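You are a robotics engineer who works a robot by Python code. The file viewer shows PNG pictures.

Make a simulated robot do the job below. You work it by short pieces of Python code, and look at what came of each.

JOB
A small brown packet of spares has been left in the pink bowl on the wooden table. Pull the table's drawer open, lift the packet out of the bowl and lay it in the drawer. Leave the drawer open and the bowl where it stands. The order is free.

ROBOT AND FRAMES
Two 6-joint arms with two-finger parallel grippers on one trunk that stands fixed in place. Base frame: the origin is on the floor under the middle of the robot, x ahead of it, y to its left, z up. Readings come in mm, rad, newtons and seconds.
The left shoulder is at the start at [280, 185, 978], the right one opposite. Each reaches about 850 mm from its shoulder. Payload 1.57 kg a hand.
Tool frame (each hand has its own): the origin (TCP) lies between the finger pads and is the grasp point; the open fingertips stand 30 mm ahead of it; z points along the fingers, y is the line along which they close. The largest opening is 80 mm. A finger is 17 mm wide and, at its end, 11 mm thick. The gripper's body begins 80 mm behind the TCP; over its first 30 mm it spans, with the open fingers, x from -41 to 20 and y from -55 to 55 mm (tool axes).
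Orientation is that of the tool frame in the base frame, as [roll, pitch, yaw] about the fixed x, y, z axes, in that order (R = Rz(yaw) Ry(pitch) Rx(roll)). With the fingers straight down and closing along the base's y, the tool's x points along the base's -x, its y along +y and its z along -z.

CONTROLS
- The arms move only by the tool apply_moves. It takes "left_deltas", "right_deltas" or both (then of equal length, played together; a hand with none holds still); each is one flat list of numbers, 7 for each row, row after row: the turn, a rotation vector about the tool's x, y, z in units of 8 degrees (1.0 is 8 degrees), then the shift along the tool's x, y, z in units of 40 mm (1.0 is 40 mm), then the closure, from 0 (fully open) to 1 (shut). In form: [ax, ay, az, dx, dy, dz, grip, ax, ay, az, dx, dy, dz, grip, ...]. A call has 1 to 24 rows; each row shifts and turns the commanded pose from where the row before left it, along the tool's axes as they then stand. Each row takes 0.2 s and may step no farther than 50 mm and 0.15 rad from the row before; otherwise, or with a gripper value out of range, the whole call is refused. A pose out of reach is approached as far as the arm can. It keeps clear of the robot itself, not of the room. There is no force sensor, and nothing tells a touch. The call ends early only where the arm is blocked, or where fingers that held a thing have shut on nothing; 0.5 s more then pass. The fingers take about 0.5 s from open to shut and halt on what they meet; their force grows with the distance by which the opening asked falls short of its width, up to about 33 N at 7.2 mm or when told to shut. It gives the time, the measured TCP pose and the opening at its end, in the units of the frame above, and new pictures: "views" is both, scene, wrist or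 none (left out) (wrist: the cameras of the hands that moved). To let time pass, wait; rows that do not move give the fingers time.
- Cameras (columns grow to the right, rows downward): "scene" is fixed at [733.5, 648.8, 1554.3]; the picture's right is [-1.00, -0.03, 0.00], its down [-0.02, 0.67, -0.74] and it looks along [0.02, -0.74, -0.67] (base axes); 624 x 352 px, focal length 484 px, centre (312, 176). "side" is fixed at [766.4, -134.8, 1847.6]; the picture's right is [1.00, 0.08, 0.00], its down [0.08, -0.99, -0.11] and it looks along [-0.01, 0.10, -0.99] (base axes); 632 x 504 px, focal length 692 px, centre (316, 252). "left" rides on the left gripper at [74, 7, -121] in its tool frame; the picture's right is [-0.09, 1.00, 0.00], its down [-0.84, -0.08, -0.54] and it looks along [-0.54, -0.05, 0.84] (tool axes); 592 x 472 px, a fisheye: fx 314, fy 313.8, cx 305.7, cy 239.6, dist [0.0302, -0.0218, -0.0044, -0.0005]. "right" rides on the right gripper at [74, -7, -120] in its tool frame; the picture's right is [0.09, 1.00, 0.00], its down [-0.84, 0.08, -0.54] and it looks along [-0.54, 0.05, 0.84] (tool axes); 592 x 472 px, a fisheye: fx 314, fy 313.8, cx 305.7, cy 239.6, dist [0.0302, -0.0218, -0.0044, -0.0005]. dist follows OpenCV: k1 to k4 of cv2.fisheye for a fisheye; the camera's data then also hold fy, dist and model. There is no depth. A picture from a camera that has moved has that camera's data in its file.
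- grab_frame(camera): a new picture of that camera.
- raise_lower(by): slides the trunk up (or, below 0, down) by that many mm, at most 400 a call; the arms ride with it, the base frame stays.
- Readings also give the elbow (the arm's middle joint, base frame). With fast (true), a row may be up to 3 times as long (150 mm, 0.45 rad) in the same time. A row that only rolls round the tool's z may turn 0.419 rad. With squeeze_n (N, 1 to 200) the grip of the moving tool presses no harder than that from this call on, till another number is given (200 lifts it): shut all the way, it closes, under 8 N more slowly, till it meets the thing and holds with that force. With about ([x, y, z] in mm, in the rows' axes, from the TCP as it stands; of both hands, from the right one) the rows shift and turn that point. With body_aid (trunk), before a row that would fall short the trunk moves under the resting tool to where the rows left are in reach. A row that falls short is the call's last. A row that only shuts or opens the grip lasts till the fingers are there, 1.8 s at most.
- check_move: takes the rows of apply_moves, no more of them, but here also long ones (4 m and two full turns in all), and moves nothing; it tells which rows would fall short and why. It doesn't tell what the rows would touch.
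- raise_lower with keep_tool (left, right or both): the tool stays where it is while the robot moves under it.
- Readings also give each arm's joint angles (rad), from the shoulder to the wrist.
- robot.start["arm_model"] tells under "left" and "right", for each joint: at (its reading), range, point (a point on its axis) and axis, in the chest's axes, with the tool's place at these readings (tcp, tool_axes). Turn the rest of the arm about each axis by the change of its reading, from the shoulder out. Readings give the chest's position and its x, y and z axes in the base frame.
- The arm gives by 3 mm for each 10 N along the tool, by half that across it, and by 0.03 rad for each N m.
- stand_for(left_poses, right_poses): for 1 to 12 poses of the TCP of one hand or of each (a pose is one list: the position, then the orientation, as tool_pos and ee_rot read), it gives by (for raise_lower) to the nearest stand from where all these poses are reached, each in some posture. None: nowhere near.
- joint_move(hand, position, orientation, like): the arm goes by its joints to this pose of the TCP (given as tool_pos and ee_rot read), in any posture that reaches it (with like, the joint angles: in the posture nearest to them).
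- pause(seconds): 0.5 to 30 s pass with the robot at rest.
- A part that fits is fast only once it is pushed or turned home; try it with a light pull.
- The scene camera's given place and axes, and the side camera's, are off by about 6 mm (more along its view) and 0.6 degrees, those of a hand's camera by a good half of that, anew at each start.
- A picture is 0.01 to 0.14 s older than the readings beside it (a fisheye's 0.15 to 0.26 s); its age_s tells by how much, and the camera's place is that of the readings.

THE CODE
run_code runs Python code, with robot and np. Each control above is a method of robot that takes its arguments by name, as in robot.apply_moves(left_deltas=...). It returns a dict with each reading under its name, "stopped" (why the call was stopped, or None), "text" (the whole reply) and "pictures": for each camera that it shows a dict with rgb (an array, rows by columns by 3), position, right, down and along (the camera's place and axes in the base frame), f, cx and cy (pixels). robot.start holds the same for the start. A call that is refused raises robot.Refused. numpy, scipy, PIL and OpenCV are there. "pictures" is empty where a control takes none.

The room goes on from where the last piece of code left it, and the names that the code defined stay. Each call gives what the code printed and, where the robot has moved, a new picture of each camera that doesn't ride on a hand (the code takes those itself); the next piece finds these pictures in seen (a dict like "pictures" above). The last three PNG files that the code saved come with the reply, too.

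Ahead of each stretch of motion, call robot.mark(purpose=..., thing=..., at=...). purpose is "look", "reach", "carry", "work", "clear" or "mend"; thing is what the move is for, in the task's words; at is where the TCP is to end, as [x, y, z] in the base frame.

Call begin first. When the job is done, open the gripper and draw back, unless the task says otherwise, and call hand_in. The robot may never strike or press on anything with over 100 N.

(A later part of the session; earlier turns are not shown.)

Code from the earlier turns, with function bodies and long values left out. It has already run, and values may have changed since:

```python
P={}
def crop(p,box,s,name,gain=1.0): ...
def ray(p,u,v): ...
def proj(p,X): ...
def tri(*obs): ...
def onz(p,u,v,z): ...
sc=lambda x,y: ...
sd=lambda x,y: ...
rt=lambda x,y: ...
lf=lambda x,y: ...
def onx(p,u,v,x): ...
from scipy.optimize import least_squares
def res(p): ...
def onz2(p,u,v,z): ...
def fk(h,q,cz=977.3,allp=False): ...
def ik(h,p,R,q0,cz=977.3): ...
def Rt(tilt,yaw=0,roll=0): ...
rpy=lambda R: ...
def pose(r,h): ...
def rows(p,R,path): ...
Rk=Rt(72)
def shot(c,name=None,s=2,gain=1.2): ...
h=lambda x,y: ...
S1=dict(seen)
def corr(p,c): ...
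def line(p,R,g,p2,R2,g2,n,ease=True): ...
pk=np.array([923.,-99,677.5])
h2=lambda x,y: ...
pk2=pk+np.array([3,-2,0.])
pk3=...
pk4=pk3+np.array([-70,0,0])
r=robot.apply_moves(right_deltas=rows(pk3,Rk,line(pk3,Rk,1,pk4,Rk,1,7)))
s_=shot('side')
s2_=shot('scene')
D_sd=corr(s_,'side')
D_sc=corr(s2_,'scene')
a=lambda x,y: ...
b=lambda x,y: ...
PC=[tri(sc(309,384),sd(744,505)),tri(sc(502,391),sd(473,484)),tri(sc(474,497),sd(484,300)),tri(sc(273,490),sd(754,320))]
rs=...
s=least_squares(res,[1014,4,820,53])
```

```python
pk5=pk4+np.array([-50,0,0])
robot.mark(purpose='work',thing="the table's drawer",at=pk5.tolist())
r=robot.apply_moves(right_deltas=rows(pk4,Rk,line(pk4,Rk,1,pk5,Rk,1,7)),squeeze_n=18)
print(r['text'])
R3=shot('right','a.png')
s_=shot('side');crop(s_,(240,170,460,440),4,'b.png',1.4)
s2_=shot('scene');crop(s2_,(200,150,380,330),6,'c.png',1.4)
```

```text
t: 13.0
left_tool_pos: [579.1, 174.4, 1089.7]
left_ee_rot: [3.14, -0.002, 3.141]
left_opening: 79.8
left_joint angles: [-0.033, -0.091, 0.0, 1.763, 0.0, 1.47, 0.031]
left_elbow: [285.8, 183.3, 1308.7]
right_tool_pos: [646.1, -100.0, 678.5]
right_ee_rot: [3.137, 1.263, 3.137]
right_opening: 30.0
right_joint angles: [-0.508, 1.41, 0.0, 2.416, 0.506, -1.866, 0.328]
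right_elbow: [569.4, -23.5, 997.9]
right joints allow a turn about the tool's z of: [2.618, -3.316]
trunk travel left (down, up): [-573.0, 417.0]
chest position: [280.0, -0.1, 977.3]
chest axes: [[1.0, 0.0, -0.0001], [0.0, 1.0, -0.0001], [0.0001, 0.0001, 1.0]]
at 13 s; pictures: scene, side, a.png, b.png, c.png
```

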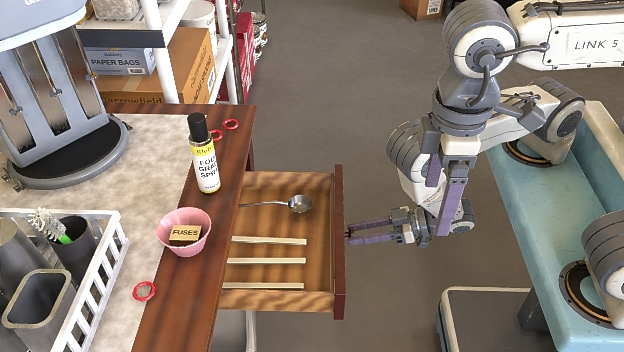

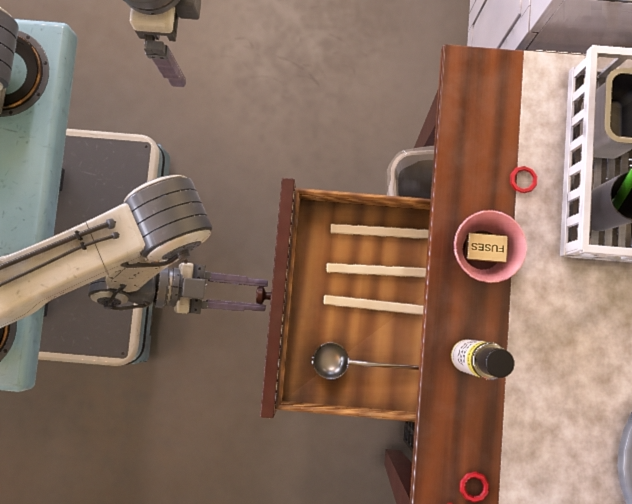

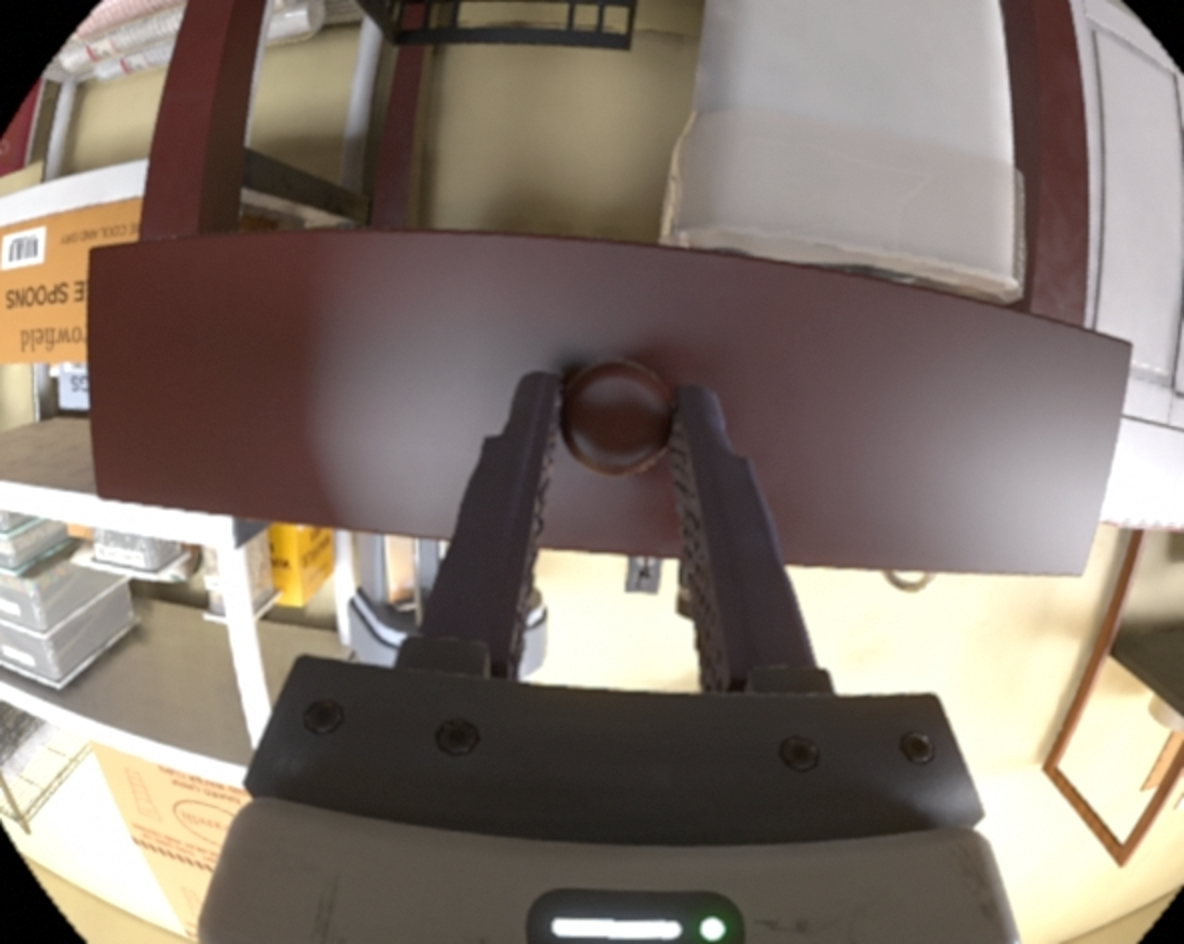

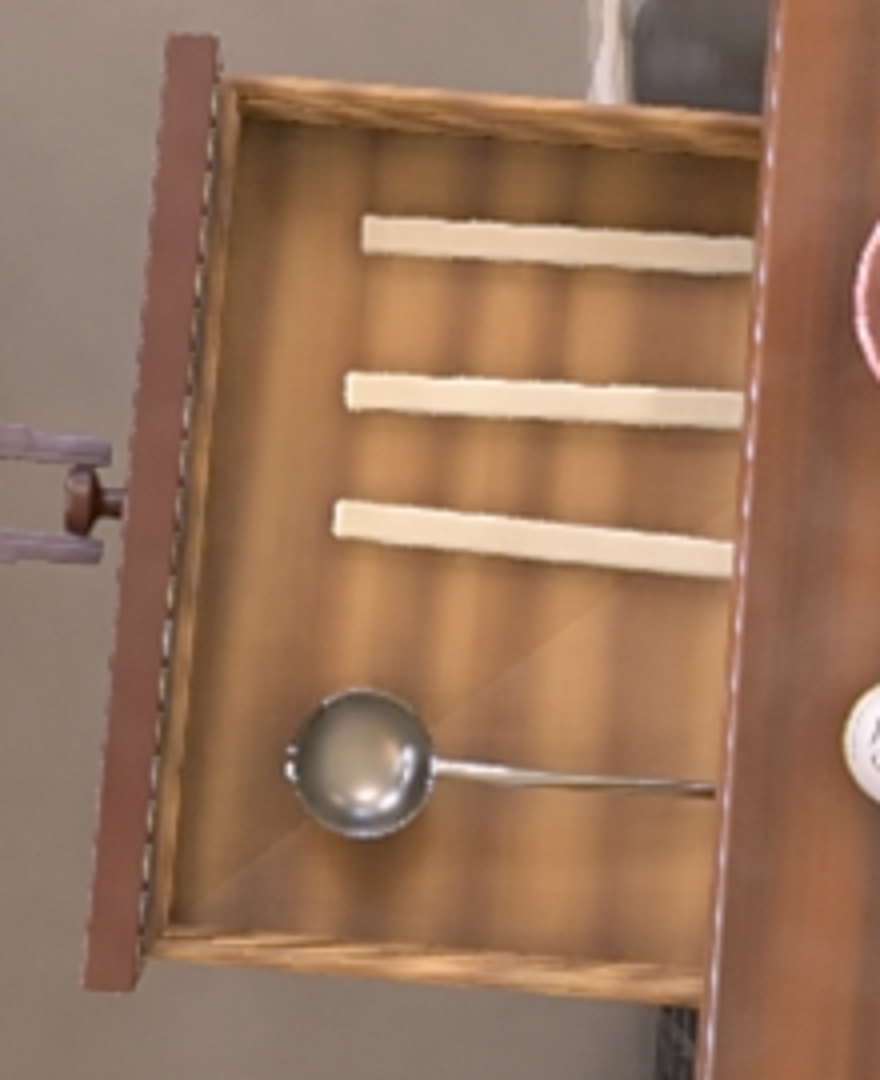

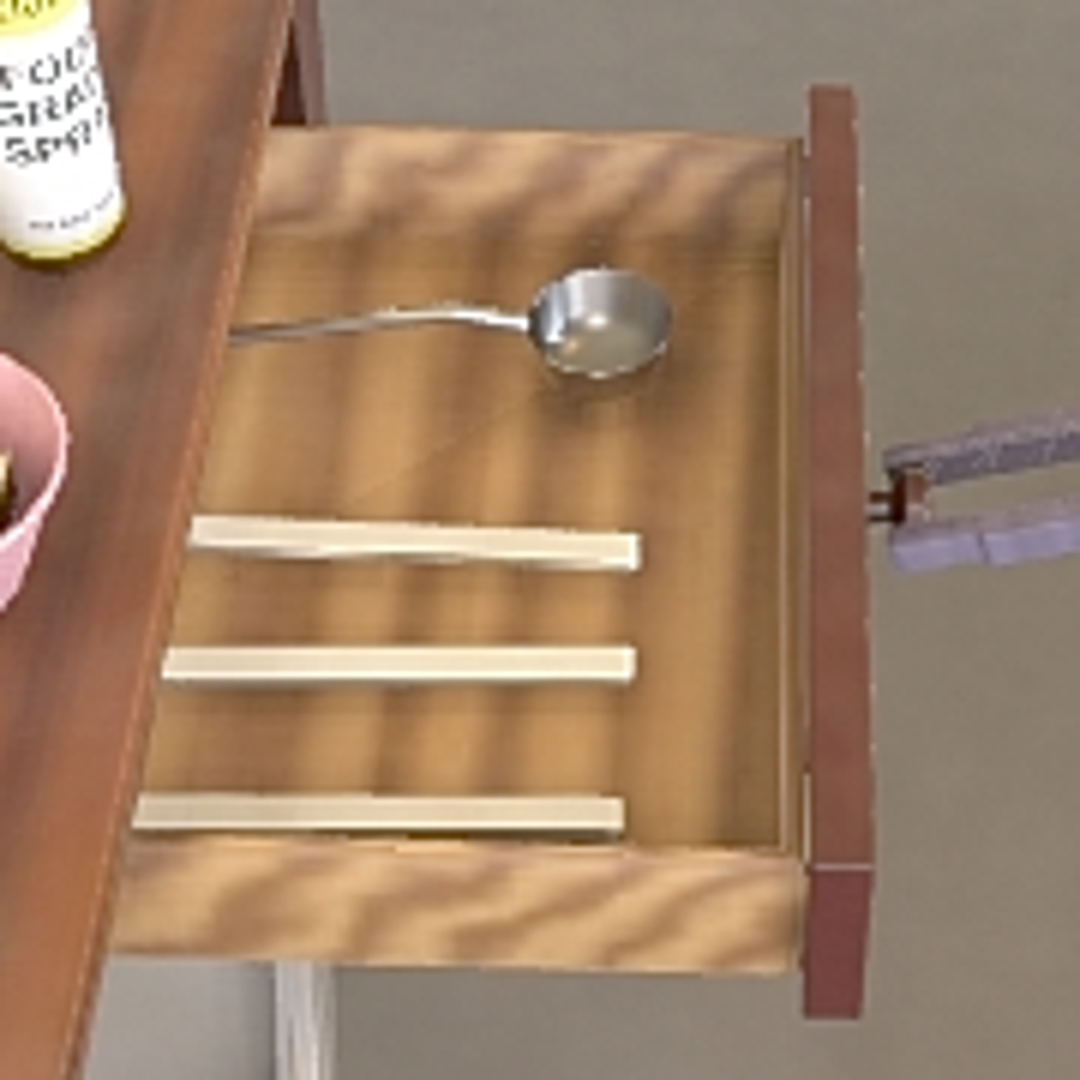

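```python
D2_sd=corr(s_,'side');D2_sc=corr(s2_,'scene')
for tilt in (36,37,38,39,40,42):
    R=Rt(tilt);p=np.array([1028,-1.5,772])-30*R[:,2]
    q,e=ik('left',p,R,[0,1,0,.8,0,.7,0]);print(tilt,p.round(),q.round(2),round(e,1))
from scipy.interpolate import CubicSpline,PchipInterpolator
def spl(keys,ts):
    # keys: x,y,z,tilt,yaw,grip at row numbers ts
    f=PchipInterpolator(ts,np.array(keys,float))
    return [(f(i)[:3],Rt(f(i)[3],f(i)[4]),float(np.clip(f(i)[5],0,1))) for i in range(1,ts[-1]+1)]
def show(hn,path,q,cz=977.3):
    for p,R,g in path:
        q,e=ik(hn,p,R,q,cz);pts=fk(hn,q,cz,True)[2]
        print(p.round(),'tip',(p+30*R[:,2]).round(),q.round(2),round(e,1),'el',pts[3].round(),'wr',pts[5].round())
    return q
rp=[(pk5,Rk,0.4)]+spl([[*pk5,72,0,.4],[622,-103,700,70,0,.4],[606,-170,725,68,-6,.3],[590,-310,745,66,-20,.1],[584,-335,748,66,-24,0]],[0,2,5,9,11])
show('right',rp,r['right_joint angles'])
print(robot.check_move(right_deltas=rows(pk5,Rk,rp))['text'])
Rg=Rt(39);pg=np.array([1028,-1.5,772])-30*Rg[:,2];ppre=pg-75*Rg[:,2]
pl,Rl=pose(r,'left')
lp=line(pl,Rl,0,ppre,Rg,0.36,15)
qq=show('left',lp,r['left_joint angles'])
print(robot.check_move(left_deltas=rows(pl,Rl,lp))['text'])
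for yaw in (-15,-30,-45,-60):
  for cz in (977,900,830):
    print(yaw,cz,ik('left',np.array([865,-145,675]),Rt(39,yaw),qq,cz)[0].round(2))
```

```text
36 [1010.   -2.  796.] [-0.3   1.46  0.    0.23 -0.23  0.85  0.4 ] 1.7
37 [1010.   -2.  796.] [-0.3   1.41  0.    0.34 -0.26  0.78  0.43] 0.0
38 [1010.   -2.  796.] [-0.31  1.36  0.    0.47 -0.29  0.7   0.47] 0.0
39 [1009.   -2.  795.] [-0.31  1.33  0.    0.54 -0.32  0.64  0.51] 0.0
40 [1009.   -2.  795.] [-0.31  1.3   0.    0.6  -0.36  0.59  0.54] 0.0
42 [1008.   -2.  794.] [-0.31  1.27  0.    0.7  -0.44  0.51  0.62] 0.0
[ 646. -100.  678.] tip [ 675. -100.  668.] [-0.51  1.41  0.    2.42  0.5  -1.86  0.33] 0.0 el [568. -25. 996.] wr [ 432. -101.  747.]
[ 632. -101.  689.] tip [ 661. -101.  680.] [-0.54  1.38  0.    2.49  0.53 -1.87  0.36] 0.0 el [ 562.  -16. 1005.] wr [ 420. -101.  763.]
[ 622. -103.  700.] tip [ 650. -103.  690.] [-0.56  1.35  0.    2.54  0.55 -1.87  0.39] 0.0 el [ 558.  -10. 1013.] wr [ 411. -103.  777.]
[ 616. -115.  709.] tip [ 644. -116.  699.] [-0.55  1.36  0.    2.57  0.57 -1.89  0.41] 7.3 el [ 560.  -13. 1012.] wr [ 407. -107.  780.]
[ 611. -141.  718.] tip [ 638. -143.  707.] [-0.49  1.39  0.    2.57  0.59 -1.94  0.43] 19.8 el [ 571.  -30. 1002.] wr [ 406. -118.  776.]
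[ 606. -170.  725.] tip [ 634. -173.  714.] [-0.39  1.42  0.    2.57  0.57 -2.01  0.42] 30.4 el [585. -60. 991.] wr [ 405. -134.  771.]
[ 602. -204.  731.] tip [ 629. -208.  720.] [-0.29  1.42  0.    2.57  0.56 -2.01  0.4 ] 40.3 el [596. -91. 992.] wr [ 411. -146.  772.]
[ 597. -245.  737.] tip [ 624. -251.  725.] [-0.09  1.39  0.    2.57  0.44 -2.01  0.3 ] 48.7 el [ 608. -155. 1001.] wr [ 421. -172.  775.]
[ 594. -283.  742.] tip [ 620. -291.  730.] [ 0.4   1.35  0.    2.57 -0.16 -2.01 -0.1 ] 50.9 el [ 582. -314. 1014.] wr [ 418. -244.  781.]
[ 590. -310.  745.] tip [ 616. -319.  733.] [ 0.54  1.35  0.    2.57 -0.25 -2.01 -0.16] 49.0 el [ 562. -353. 1016.] wr [ 410. -262.  782.]
[ 587. -326.  747.] tip [ 612. -336.  735.] [ 0.58  1.34  0.    2.57 -0.25 -2.01 -0.16] 48.2 el [ 554. -365. 1018.] wr [ 407. -269.  783.]
[ 584. -335.  748.] tip [ 609. -346.  736.] [ 0.6   1.33  0.    2.57 -0.23 -2.01 -0.15] 48.1 el [ 551. -369. 1020.] wr [ 407. -271.  784.]
right hand would fall short: row 4, 5, 6, 7, 8, 9, 10, 12 (row 4: joint 3 at its end (1 is at the shoulder); short by 12.0 mm and 0.017 rad; the last pose is in reach with the trunk moved by 100.0 mm; with body_aid the robot looks for a place from which the rows are in reach)
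[ 594.  167. 1080.] tip [ 595.  167. 1050.] [-0.06 -0.06  0.    1.76 -0.    1.42  0.06] 0.0 el [ 296.  184. 1308.] wr [ 589.  167. 1305.]
[ 614.  158. 1068.] tip [ 616.  158. 1038.] [-0.08 -0.02  0.    1.76 -0.01  1.34  0.08] 0.0 el [ 308.  182. 1307.] wr [ 600.  158. 1293.]
[ 637.  148. 1054.] tip [ 640.  148. 1024.] [-0.11  0.03  0.    1.76 -0.01  1.26  0.11] 0.0 el [ 324.  180. 1305.] wr [ 614.  147. 1278.]
[ 664.  136. 1038.] tip [ 668.  136. 1008.] [-0.14  0.09  0.    1.75 -0.02  1.16  0.15] 0.0 el [ 343.  176. 1302.] wr [ 630.  135. 1260.]
[ 693.  122. 1020.] tip [698. 122. 990.] [-0.17  0.15  0.    1.73 -0.04  1.06  0.18] 0.0 el [ 364.  170. 1297.] wr [ 648.  122. 1240.]
[ 723.  108. 1001.] tip [731. 108. 972.] [-0.2   0.23  0.    1.71 -0.06  0.96  0.22] 0.0 el [ 387.  163. 1289.] wr [ 666.  108. 1219.]
[755.  94. 981.] tip [764.  94. 953.] [-0.22  0.31  0.    1.67 -0.09  0.86  0.27] 0.0 el [ 411.  155. 1279.] wr [ 686.   94. 1196.]
[786.  79. 962.] tip [797.  79. 934.] [-0.24  0.4   0.    1.62 -0.13  0.77  0.32] 0.0 el [ 436.  146. 1266.] wr [ 706.   79. 1172.]
[818.  65. 942.] tip [830.  65. 915.] [-0.26  0.49  0.    1.56 -0.17  0.69  0.37] 0.0 el [ 460.  136. 1250.] wr [ 725.   65. 1147.]
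[848.  51. 924.] tip [862.  51. 897.] [-0.28  0.59  0.    1.48 -0.22  0.62  0.43] 0.0 el [ 483.  126. 1232.] wr [ 745.   51. 1123.]
[877.  37. 906.] tip [892.  37. 880.] [-0.3   0.68  0.    1.4  -0.28  0.57  0.49] 0.0 el [ 504.  116. 1211.] wr [ 764.   37. 1100.]
[904.  25. 889.] tip [920.  25. 864.] [-0.31  0.77  0.    1.31 -0.33  0.53  0.55] 0.0 el [ 522.  108. 1189.] wr [ 781.   25. 1078.]
[927.  15. 875.] tip [944.  15. 851.] [-0.32  0.85  0.    1.22 -0.38  0.51  0.6 ] 0.0 el [ 537.  100. 1167.] wr [ 797.   14. 1058.]
[947.   5. 863.] tip [965.   5. 839.] [-0.33  0.93  0.    1.12 -0.42  0.5   0.64] 0.0 el [ 550.   93. 1145.] wr [ 810.    5. 1042.]
[962.  -2. 854.] tip [981.  -2. 830.] [-0.33  0.99  0.    1.04 -0.44  0.5   0.66] 0.0 el [ 559.   89. 1127.] wr [ 8.200e+02 -1.000e+00  1.028e+03]
every row is in reach
-15 977 [-0.58  1.24  0.    1.21 -1.39  0.2   1.63]
-15 900 [-0.58  1.06  0.    1.29 -0.99  0.24  1.22]
-15 830 [-0.58  0.92  0.    1.31 -0.67  0.32  0.89]
-30 977 [-0.51  1.22  0.    1.25 -0.72 -0.01  0.71]
-30 900 [-0.51  1.04  0.    1.33  0.09  0.09 -0.1 ]
-30 830 [-0.51  0.91  0.    1.34  0.04  0.21 -0.05]
-45 977 [-0.44  1.24  0.    1.21 -1.78 -0.22  1.51]
-45 900 [-0.44  1.06  0.    1.29  1.    0.26 -1.25]
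-45 830 [-0.44  0.93  0.    1.3   0.69  0.34 -0.94]
-60 977 [-0.38  1.29  0.    1.08 -2.02 -0.45  1.51]
-60 900 [-0.38  1.11  0.    1.17  0.97  0.49 -1.46]
-60 830 [-0.38  0.98  0.    1.18  0.81  0.56 -1.28]
at 13 s; pictures: scene, side
```

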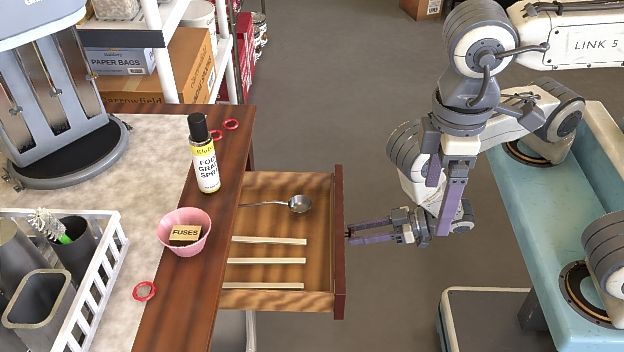

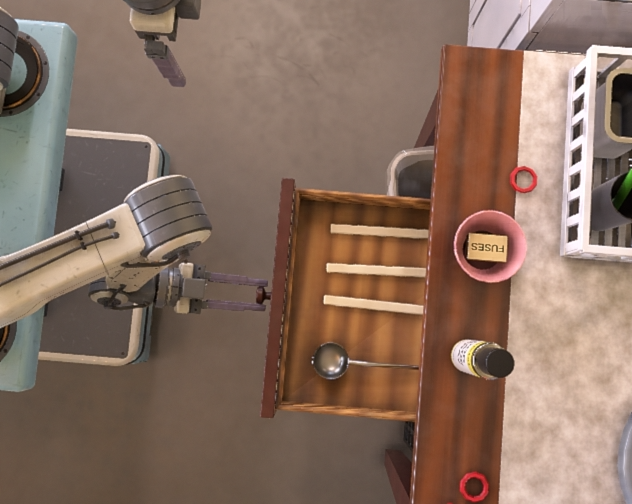

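```python
qa=ik('right',pk5,Rk,r['right_joint angles'])[0]
qb=ik('right',np.array([616,-101,672.]),Rt(67,0),qa)[0]
qc=np.array([0.5,1.41,0,2.45,0,-1.68,0])
f=PchipInterpolator([0,2,5,12,14],np.array([qa,qb,qb+(qc-qb)*np.array([.2,.5,0,.5,.2,.6,.2]),qb+(qc-qb)*.92,qc]))
rp=[(pk5,Rk,0.4)]+[fk('right',f(i))+(max(0,0.4-0.04*i),) for i in range(1,15)]
show('right',rp,qa)
print(robot.check_move(right_deltas=rows(pk5,Rk,rp))['text'])
n0=7
rp2=rp[n0:]+[rp[-1]]*(len(lp)-len(rp[n0:]))
```

```text
[ 646. -100.  678.] tip [ 675. -100.  668.] [-0.51  1.41  0.    2.42  0.5  -1.86  0.33] 0.0 el [568. -25. 996.] wr [ 432. -101.  747.]
[626. -98. 675.] tip [654. -98. 664.] [-0.56  1.41  0.    2.47  0.54 -1.84  0.38] 0.0 el [559.  -9. 995.] wr [ 415. -100.  756.]
[ 616. -101.  672.] tip [ 644. -101.  660.] [-0.58  1.41  0.    2.5   0.55 -1.82  0.4 ] 0.0 el [556.  -5. 995.] wr [ 409. -101.  760.]
[ 617. -111.  665.] tip [ 644. -112.  652.] [-0.54  1.41  0.    2.49  0.53 -1.8   0.39] 0.0 el [563. -15. 995.] wr [ 413. -105.  759.]
[ 621. -132.  655.] tip [ 648. -135.  642.] [-0.46  1.41  0.    2.48  0.48 -1.76  0.36] 0.0 el [576. -40. 995.] wr [ 421. -116.  757.]
[ 625. -155.  648.] tip [ 651. -158.  633.] [-0.36  1.41  0.    2.47  0.44 -1.74  0.32] 0.0 el [588. -68. 995.] wr [ 429. -129.  756.]
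[ 627. -178.  643.] tip [ 652. -183.  628.] [-0.26  1.41  0.    2.47  0.39 -1.73  0.28] 0.0 el [598. -99. 995.] wr [ 435. -143.  755.]
[ 627. -207.  638.] tip [ 652. -213.  623.] [-0.15  1.41  0.    2.47  0.33 -1.72  0.24] 0.0 el [ 606. -137.  995.] wr [ 439. -162.  755.]
[ 624. -237.  634.] tip [ 649. -245.  618.] [-0.02  1.41  0.    2.46  0.26 -1.71  0.19] 0.0 el [ 610. -180.  995.] wr [ 442. -183.  754.]
[ 619. -268.  631.] tip [ 642. -276.  615.] [ 0.11  1.41  0.    2.46  0.2  -1.71  0.14] 0.0 el [ 608. -223.  995.] wr [ 441. -204.  754.]
[ 611. -295.  629.] tip [ 634. -305.  612.] [ 0.24  1.41  0.    2.46  0.13 -1.7   0.1 ] 0.0 el [ 601. -262.  995.] wr [ 439. -223.  753.]
[ 603. -318.  627.] tip [ 626. -329.  610.] [ 0.34  1.41  0.    2.46  0.08 -1.7   0.06] 0.0 el [ 591. -295.  995.] wr [ 434. -240.  753.]
[ 596. -335.  626.] tip [ 618. -346.  609.] [ 0.41  1.41  0.    2.45  0.04 -1.69  0.03] 0.0 el [ 582. -318.  995.] wr [ 430. -251.  753.]
[ 591. -345.  624.] tip [ 613. -357.  607.] [ 0.46  1.41  0.    2.45  0.02 -1.69  0.01] 0.0 el [ 575. -333.  995.] wr [ 427. -259.  752.]
[ 587. -353.  623.] tip [ 608. -365.  606.] [ 0.5   1.41  0.    2.45 -0.   -1.68  0.  ] 0.0 el [ 570. -344.  995.] wr [ 425. -264.  752.]
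every row is in reach
at 13 s; pictures: scene, side
```

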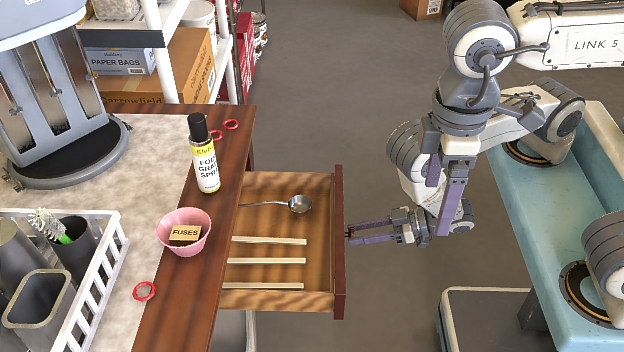

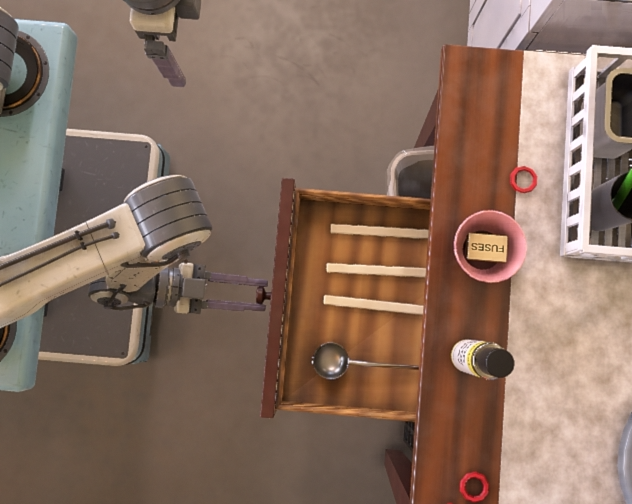

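```python
qb=ik('right',np.array([608,-101,662.]),Rt(65,0),qa)[0]
f=PchipInterpolator([0,2,5,11,13],np.array([qa,qb,qb+(qc-qb)*np.array([.2,.4,0,.3,.2,.7,.2]),qb+(qc-qb)*.9,qc]))
rp=[(pk5,Rk,0.4)]+[fk('right',f(i))+(max(0,0.4-0.05*i),) for i in range(1,14)]
tips=np.array([p+30*R[:,2] for p,R,g in rp]);print(tips.round()[:8])
c=robot.check_move(right_deltas=rows(pk5,Rk,rp))['text'];print(c)
assert 'every row' in c and tips[2:6,0].max()<645
robot.mark(purpose='clear',thing="the table's drawer",at=rp[-1][0].tolist())
r=robot.apply_moves(right_deltas=rows(pk5,Rk,rp))
print(r['text'])
assert r['stopped'] is None
robot.mark(purpose='reach',thing="the brown packet of spares",at=ppre.tolist())
r=robot.apply_moves(left_deltas=rows(pl,Rl,lp))
print(r['text'])
L1=shot('left','a.png')
s_=shot('side');crop(s_,(400,190,550,300),7,'b.png',1.3)
s2_=shot('scene');crop(s2_,(140,160,300,280),7,'c.png',1.3)
```

```text
[[ 675. -100.  668.]
 [ 648.  -97.  657.]
 [ 635. -101.  649.]
 [ 635. -112.  641.]
 [ 638. -134.  632.]
 [ 641. -158.  625.]
 [ 644. -184.  621.]
 [ 645. -217.  616.]]
every row is in reach
t: 16.5
left_tool_pos: [579.1, 174.3, 1089.7]
left_ee_rot: [3.14, -0.002, 3.141]
left_opening: 79.8
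left_joint angles: [-0.031, -0.091, 0.0, 1.761, 0.0, 1.47, 0.031]
left_elbow: [285.8, 183.3, 1308.7]
right_tool_pos: [586.2, -353.6, 622.5]
right_ee_rot: [-3.141, 0.959, 2.643]
right_opening: 79.8
right_joint angles: [0.511, 1.41, 0.0, 2.45, -0.012, -1.677, -0.009]
right_elbow: [570.6, -346.2, 995.4]
right joints allow a turn about the tool's z of: [2.967, -2.967]
trunk travel left (down, up): [-573.0, 417.0]
chest position: [280.0, -0.2, 977.3]
chest axes: [[1.0, 0.0, -0.0001], [0.0, 1.0, 0.0001], [0.0001, -0.0001, 1.0]]
t: 20.3
left_tool_pos: [962.5, -0.1, 854.5]
left_ee_rot: [-3.14, 0.683, -3.142]
left_opening: 50.7
left_joint angles: [-0.328, 0.995, 0.0, 1.04, -0.44, 0.492, 0.653]
left_elbow: [561.4, 89.6, 1129.0]
right_tool_pos: [586.2, -353.8, 622.3]
right_ee_rot: [3.141, 0.959, 2.643]
right_opening: 79.8
right_joint angles: [0.513, 1.41, 0.0, 2.449, -0.012, -1.677, -0.009]
right_elbow: [570.6, -346.2, 995.4]
left joints allow a turn about the tool's z of: [3.665, -2.269]
trunk travel left (down, up): [-573.0, 417.0]
chest position: [280.0, -0.3, 977.2]
chest axes: [[1.0, 0.0, -0.0001], [0.0, 1.0, 0.0001], [0.0001, -0.0001, 1.0]]
at 20 s; pictures: scene, side, a.png, b.png, c.png
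```

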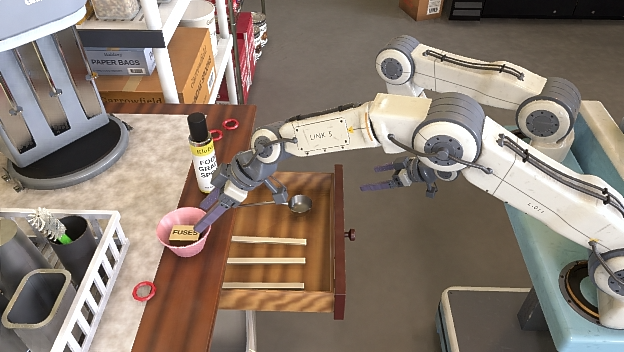

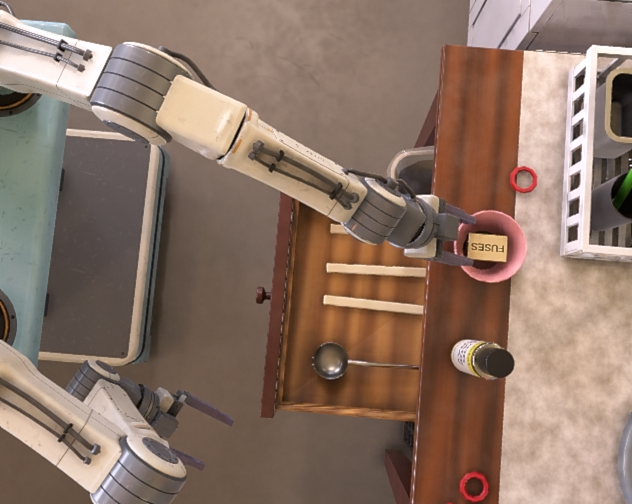

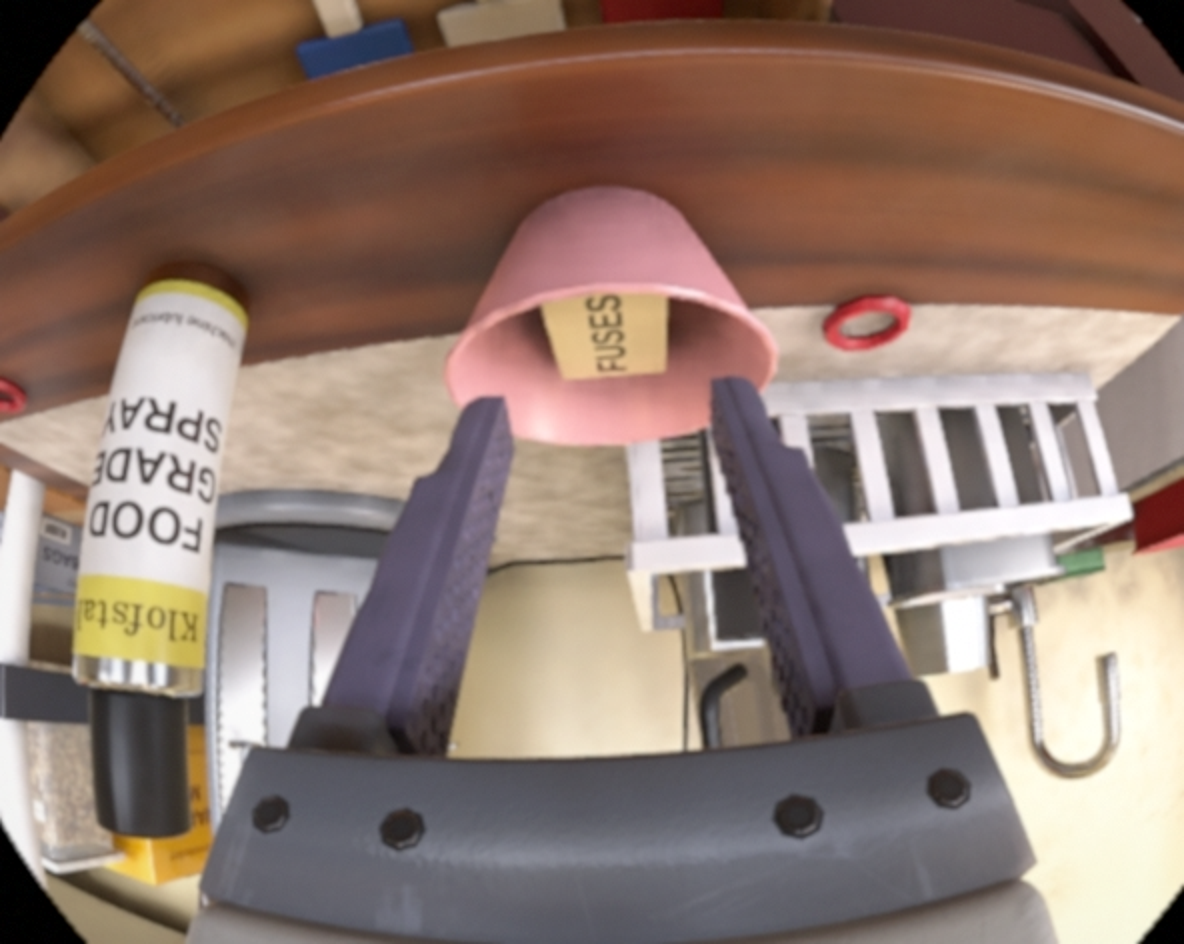

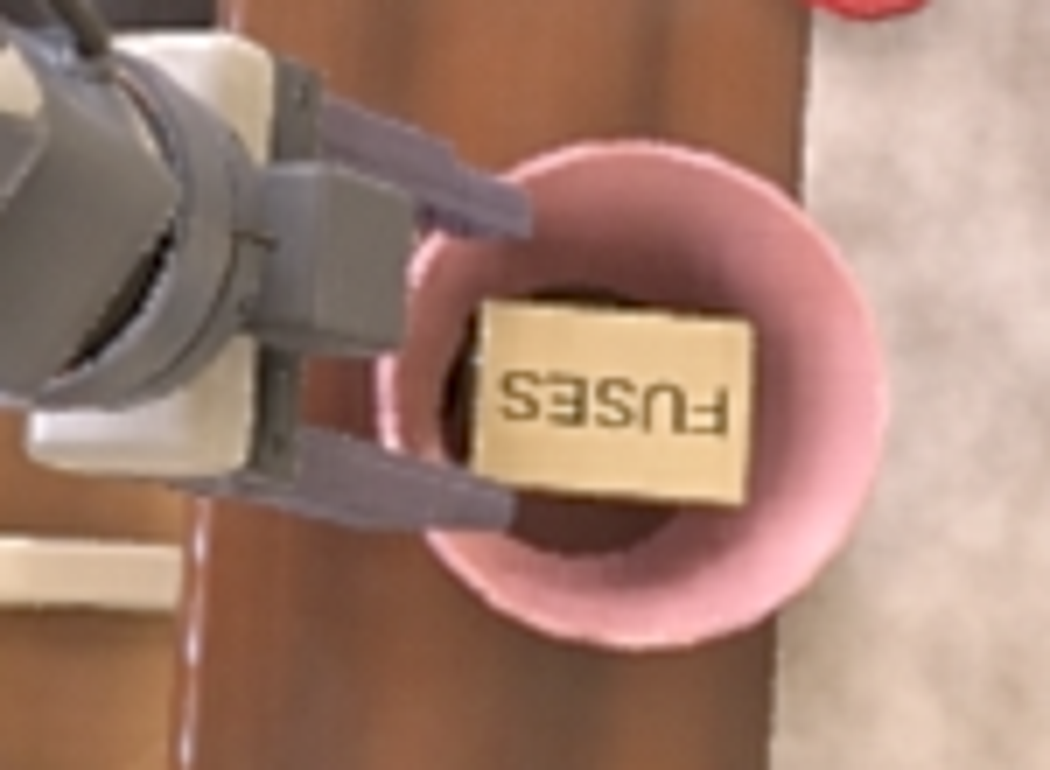

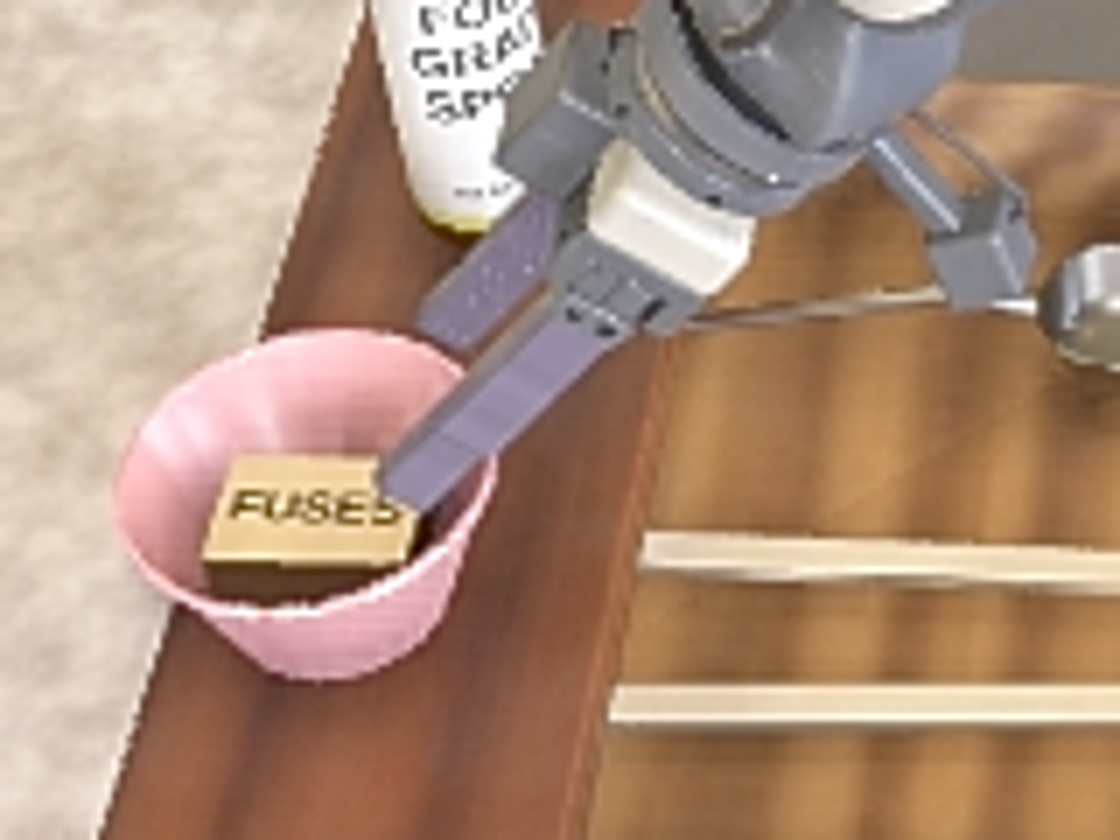

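```python
pl,Rl=pose(r,'left')
G_sd=corr(s_,'side');G_sc=corr(s2_,'scene')
w=50.7/2
for nm,v in [('L in top',[-8.5,w,30]),('L out top',[-8.5,w+11,30]),('L out bot',[8.5,w+11,30]),('L in bot',[8.5,w,30]),('R in top',[-8.5,-w,30]),('R in bot',[8.5,-w,30]),('R out top',[-8.5,-w-11,30]),('R out bot',[8.5,-w-11,30]),('cam',[74,7,-121])]:
    X=pl+Rl@np.array(v)
    print(nm,X.round(1),((proj(G_sd,X)-[400,190])*7).round(),((proj(G_sc,X)-[140,160])*7).round(),(proj(L1,X)*2).round())
l1=lambda x,y:(L1,x/2,y/2)
print(tri(l1(563,380),sd(744,505)),tri(l1(666,373),sd(754,320)))
print(tri(l1(563,380),sd(744,505),sc(309,384)),tri(l1(666,373),sd(754,320),sc(273,490)))
print([onz(*l1(*u),783) for u in [(563,380),(666,373),(542,307),(668,298)]])
rl=[l1(*u) for u in [(445,378),(460,338),(500,307),(550,289),(610,281),(670,284),(725,300),(765,328),(779,355),(690,432),(640,442),(580,446),(530,441)]]
s2=least_squares(lambda p:[np.linalg.norm(onz2(*o,p[2])[:2]-p[:2])-p[3] for o in rl+rs],[1014,4,802,53]);print(s2.x,s2.fun.round(1))
print('ring',tri(l1(868,322),(P['side'],523.5,179.5)))
# outer wall profile from the silhouette
C=s2.x[:2]
for u in [(468,325),(490,280),(505,252),(520,225),(548,200),(610,186),(660,196),(688,222),(705,247),(725,278),(745,305)]:
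    o,d=ray(*l1(*u));print(u,[round(float(np.linalg.norm((o+d*(z-o[2])/d[2])[:2]-C)),1) for z in (745,755,765,775,785,795,802)])
```

```text
L in top [988.1  25.2 836.6] [539. 238.] [377. 460.] [707. 427.]
L out top [988.1  36.2 836.5] [542. 186.] [369. 490.] [747. 424.]
L out bot [974.9  36.2 825.8] [469. 189.] [422. 516.] [748. 367.]
L in bot [974.9  25.2 825.8] [465. 240.] [430. 486.] [706. 370.]
R in top [988.  -25.5 836.6] [525. 477.] [415. 329.] [524. 441.]
R in bot [974.8 -25.5 825.9] [451. 476.] [465. 355.] [514. 386.]
R out top [988.  -36.5 836.6] [522. 529.] [422. 301.] [486. 445.]
R out bot [974.8 -36.5 825.9] [448. 528.] [472. 328.] [474. 390.]
cam [828.7   7.1 901.6] [-199.  217.] [937. 263.] [839. 363.]
(array([1047.1,  -22.2,  787.7]), [0.3, 0.3]) (array([1046.8,   18.4,  788.7]), [0.0, 0.0])
(array([1048.3,  -21.7,  785.9]), [1.3, 1.0, 1.3]) (array([1048.6,   19.4,  786.1]), [1.6, 1.2, 1.6])
[array([1056.3,  -23.1,  783. ]), array([1057.7,   19. ,  783. ]), array([1002.2,  -22.4,  783. ]), array([1003.6,   19.5,  783. ])]
[1016.27962781   -2.05379488  806.80217454   56.01120433] [-1.6 -0.6  1.   1.6  1.7  1.5  0.7 -0.   0.3  0.6  0.2  1.3  1.3 -1.4
 -0.9 -1.7 -1.1 -0.3  0.2 -0.4 -0.8 -0.5 -0.1 -0.1 -0.7]
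ring (array([1076.6,  117.7,  752.3]), [1.0, 1.0])
(468, 325) [81.8, 69.6, 59.1, 51.4, 47.9, 49.4, 53.3]
(490, 280) [50.4, 43.9, 41.0, 42.5, 48.0, 56.2, 63.1]
(505, 252) [37.3, 36.1, 39.1, 45.3, 53.7, 63.4, 70.7]
(520, 225) [31.7, 36.1, 43.1, 51.6, 61.1, 71.1, 78.4]
(548, 200) [30.1, 38.5, 47.8, 57.4, 67.3, 77.4, 84.5]
(610, 186) [29.6, 39.6, 49.6, 59.7, 69.7, 79.8, 86.9]
(660, 196) [31.5, 39.1, 47.8, 57.2, 66.9, 76.9, 84.0]
(688, 222) [33.5, 36.2, 42.1, 50.1, 59.2, 69.1, 76.4]
(705, 247) [41.0, 38.2, 39.5, 44.5, 52.2, 61.5, 68.7]
(725, 278) [58.5, 50.0, 44.6, 43.3, 46.5, 53.4, 59.8]
(745, 305) [80.5, 68.6, 58.5, 51.3, 48.3, 50.3, 54.4]
at 20 s; pictures: none, as the robot has not moved
```

```python
pg=np.array([1028,-2.4,773.5])-30*Rg[:,2]
def bez(p0,p1,p2,n):
    o=[]
    for i in range(1,n+1):
        s=i/n;s=0.4*s+0.6*(3*s*s-2*s**3)
        o.append((1-s)**2*p0+2*s*(1-s)*p1+s*s*p2)
    return o
path=[(p,Rg,0.4) for p in bez(ppre,pg+np.array([-14,0,32]),pg,7)]
print(robot.check_move(left_deltas=rows(ppre,Rg,path))['text'])
robot.mark(purpose='reach',thing="the brown packet of spares",at=pg.tolist())
r=robot.apply_moves(left_deltas=rows(ppre,Rg,path))
print(pg,r['text'])
L2=shot('left','a.png')
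s_=shot('side');crop(s_,(400,190,550,300),7,'b.png',1.3)
s2_=shot('scene');crop(s2_,(140,160,300,280),7,'c.png',1.3)
```

```text
every row is in reach
[1009.12038827   -2.4         796.81437884] t: 22.2
left_tool_pos: [1009.7, -1.5, 798.9]
left_ee_rot: [-3.141, 0.68, 3.141]
left_opening: 47.9
left_joint angles: [-0.307, 1.321, 0.0, 0.548, -0.321, 0.641, 0.501]
left_elbow: [591.0, 87.0, 1024.9]
right_tool_pos: [586.2, -353.8, 622.3]
right_ee_rot: [3.141, 0.959, 2.643]
right_opening: 79.8
right_joint angles: [0.513, 1.41, 0.0, 2.449, -0.012, -1.677, -0.009]
right_elbow: [570.6, -346.2, 995.4]
left joints allow a turn about the tool's z of: [3.491, -2.443]
trunk travel left (down, up): [-573.0, 417.0]
chest position: [280.0, -0.2, 977.3]
chest axes: [[1.0, 0.0, -0.0001], [0.0, 1.0, 0.0001], [0.0001, -0.0001, 1.0]]
at 22 s; pictures: scene, side, a.png, b.png, c.png
```

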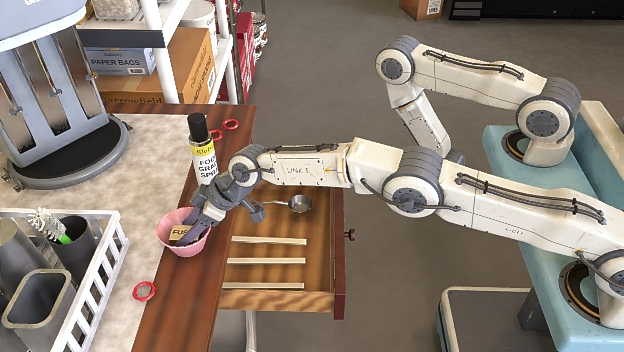

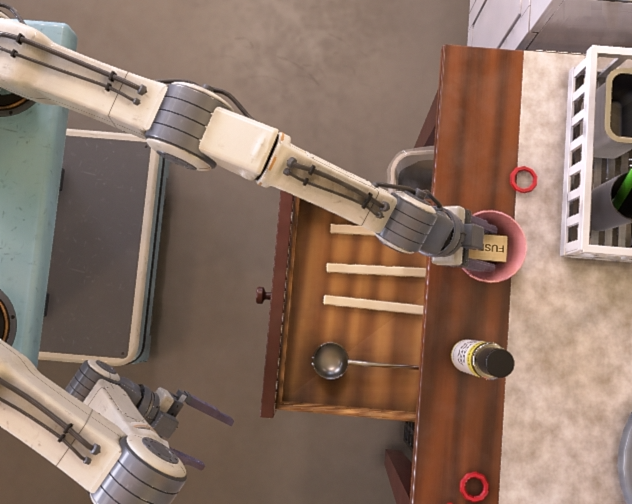

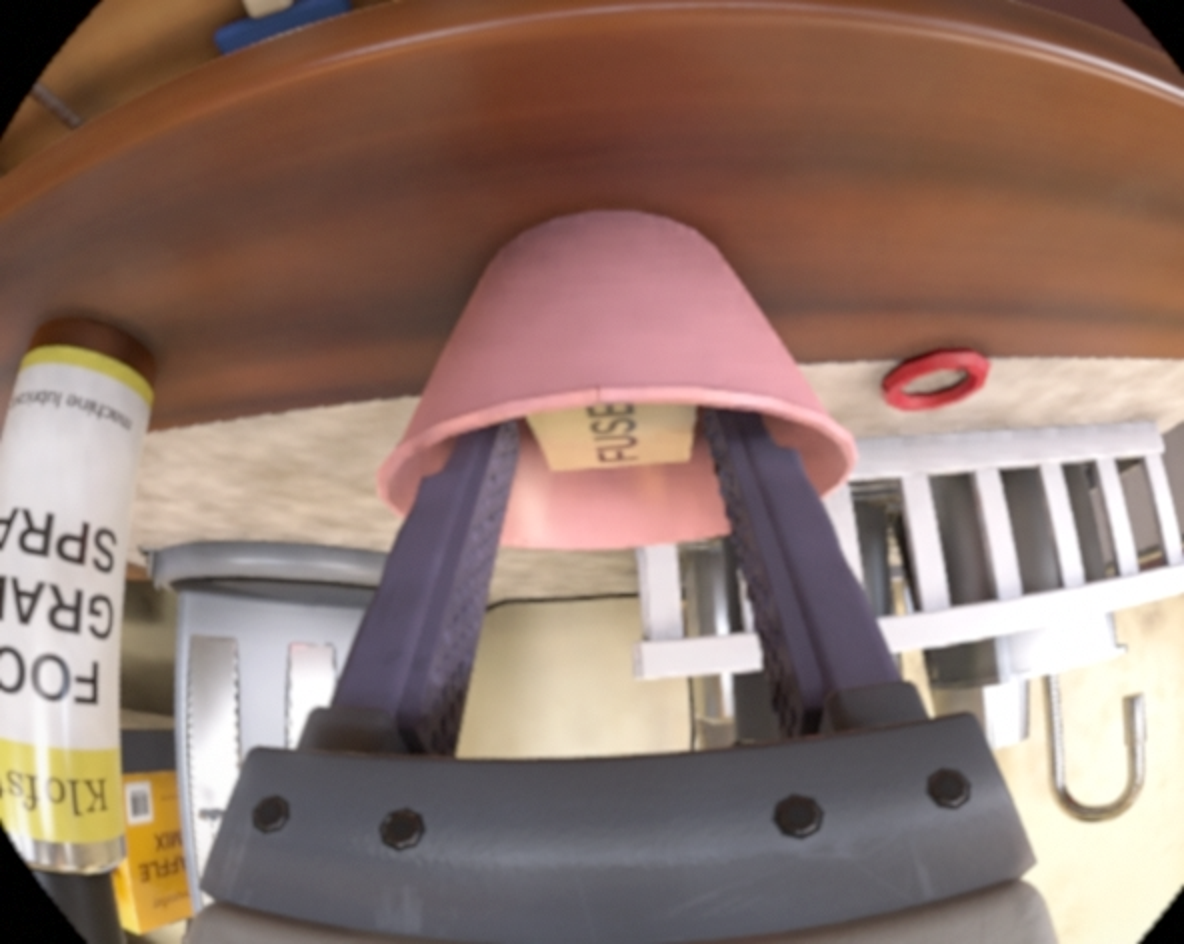

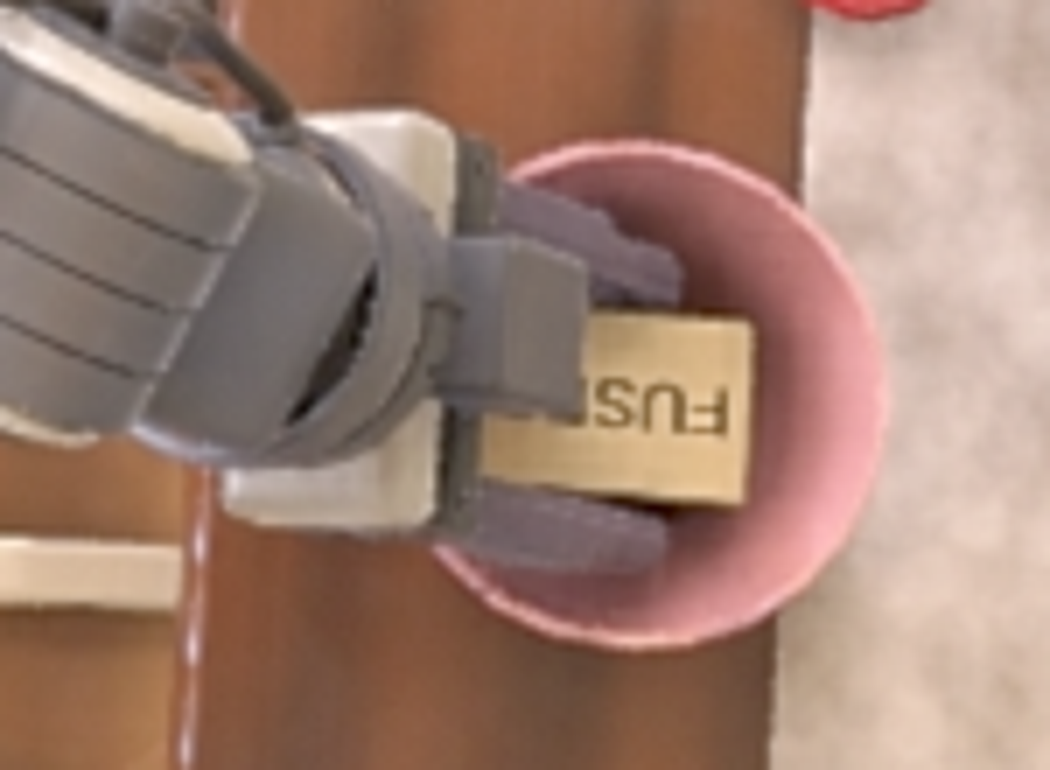

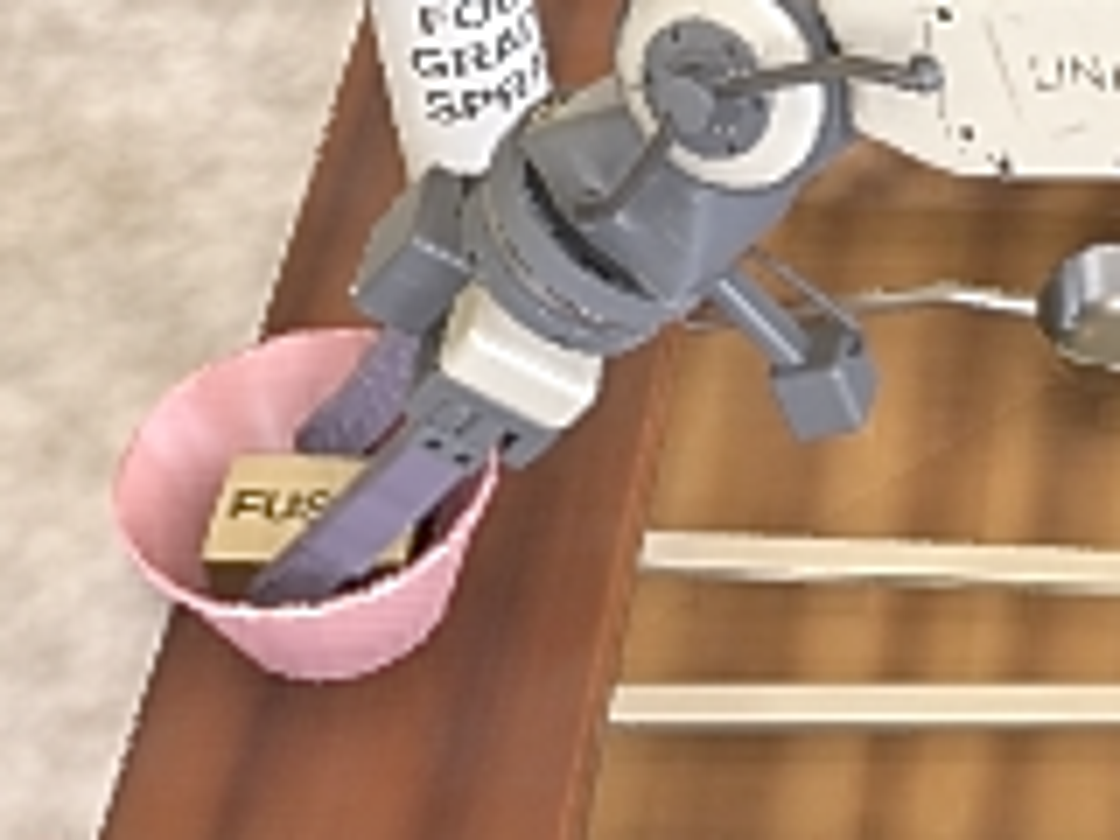

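```python
l2=lambda x,y:(L2,x/2,y/2)
print(tri(l2(551,471),sd(744,505)),tri(l2(691,460),sd(754,320)))
pl,Rl=pose(r,'left');w=24
G_sd=corr(s_,'side');G_sc=corr(s2_,'scene')
for nm,v in [('L in top',[-8.5,w,30]),('L out top',[-8.5,w+11,30]),('R in top',[-8.5,-w,30]),('R in bot',[8.5,-w,30]),('R out top',[-8.5,-w-11,30])]:
    X=pl+Rl@np.array(v)
    print(nm,X.round(1),((proj(G_sd,X)-[400,190])*7).round(),((proj(G_sc,X)-[140,160])*7).round(),(proj(L2,X)*2).round())
def avg(c,n=6):
    ps=[shot(c) for i in range(n)];p=dict(ps[0]);p['rgb']=np.mean([q['rgb'] for q in ps],0);return p
crop(avg('scene'),(160,205,215,260),18,'a.png',1.5)
crop(avg('left'),(220,180,400,280),7,'b.png',1.4)
```

```text
(array([1047.8,  -22. ,  785. ]), [0.2, 0.2]) (array([1047.7,   19.2,  785.1]), [0.2, 0.2])
L in top [1035.2   22.5  780.9] [693. 302.] [251. 576.] [702. 429.]
L out top [1035.2   33.5  780.9] [696. 253.] [242. 605.] [742. 426.]
R in top [1035.1  -25.5  780.9] [681. 517.] [289. 452.] [530. 443.]
R in bot [1021.9  -25.5  770.2] [610. 516.] [339. 476.] [520. 388.]
R out top [1035.1  -36.5  780.9] [679. 566.] [298. 425.] [492. 447.]
at 22 s; pictures: a.png, b.png
```

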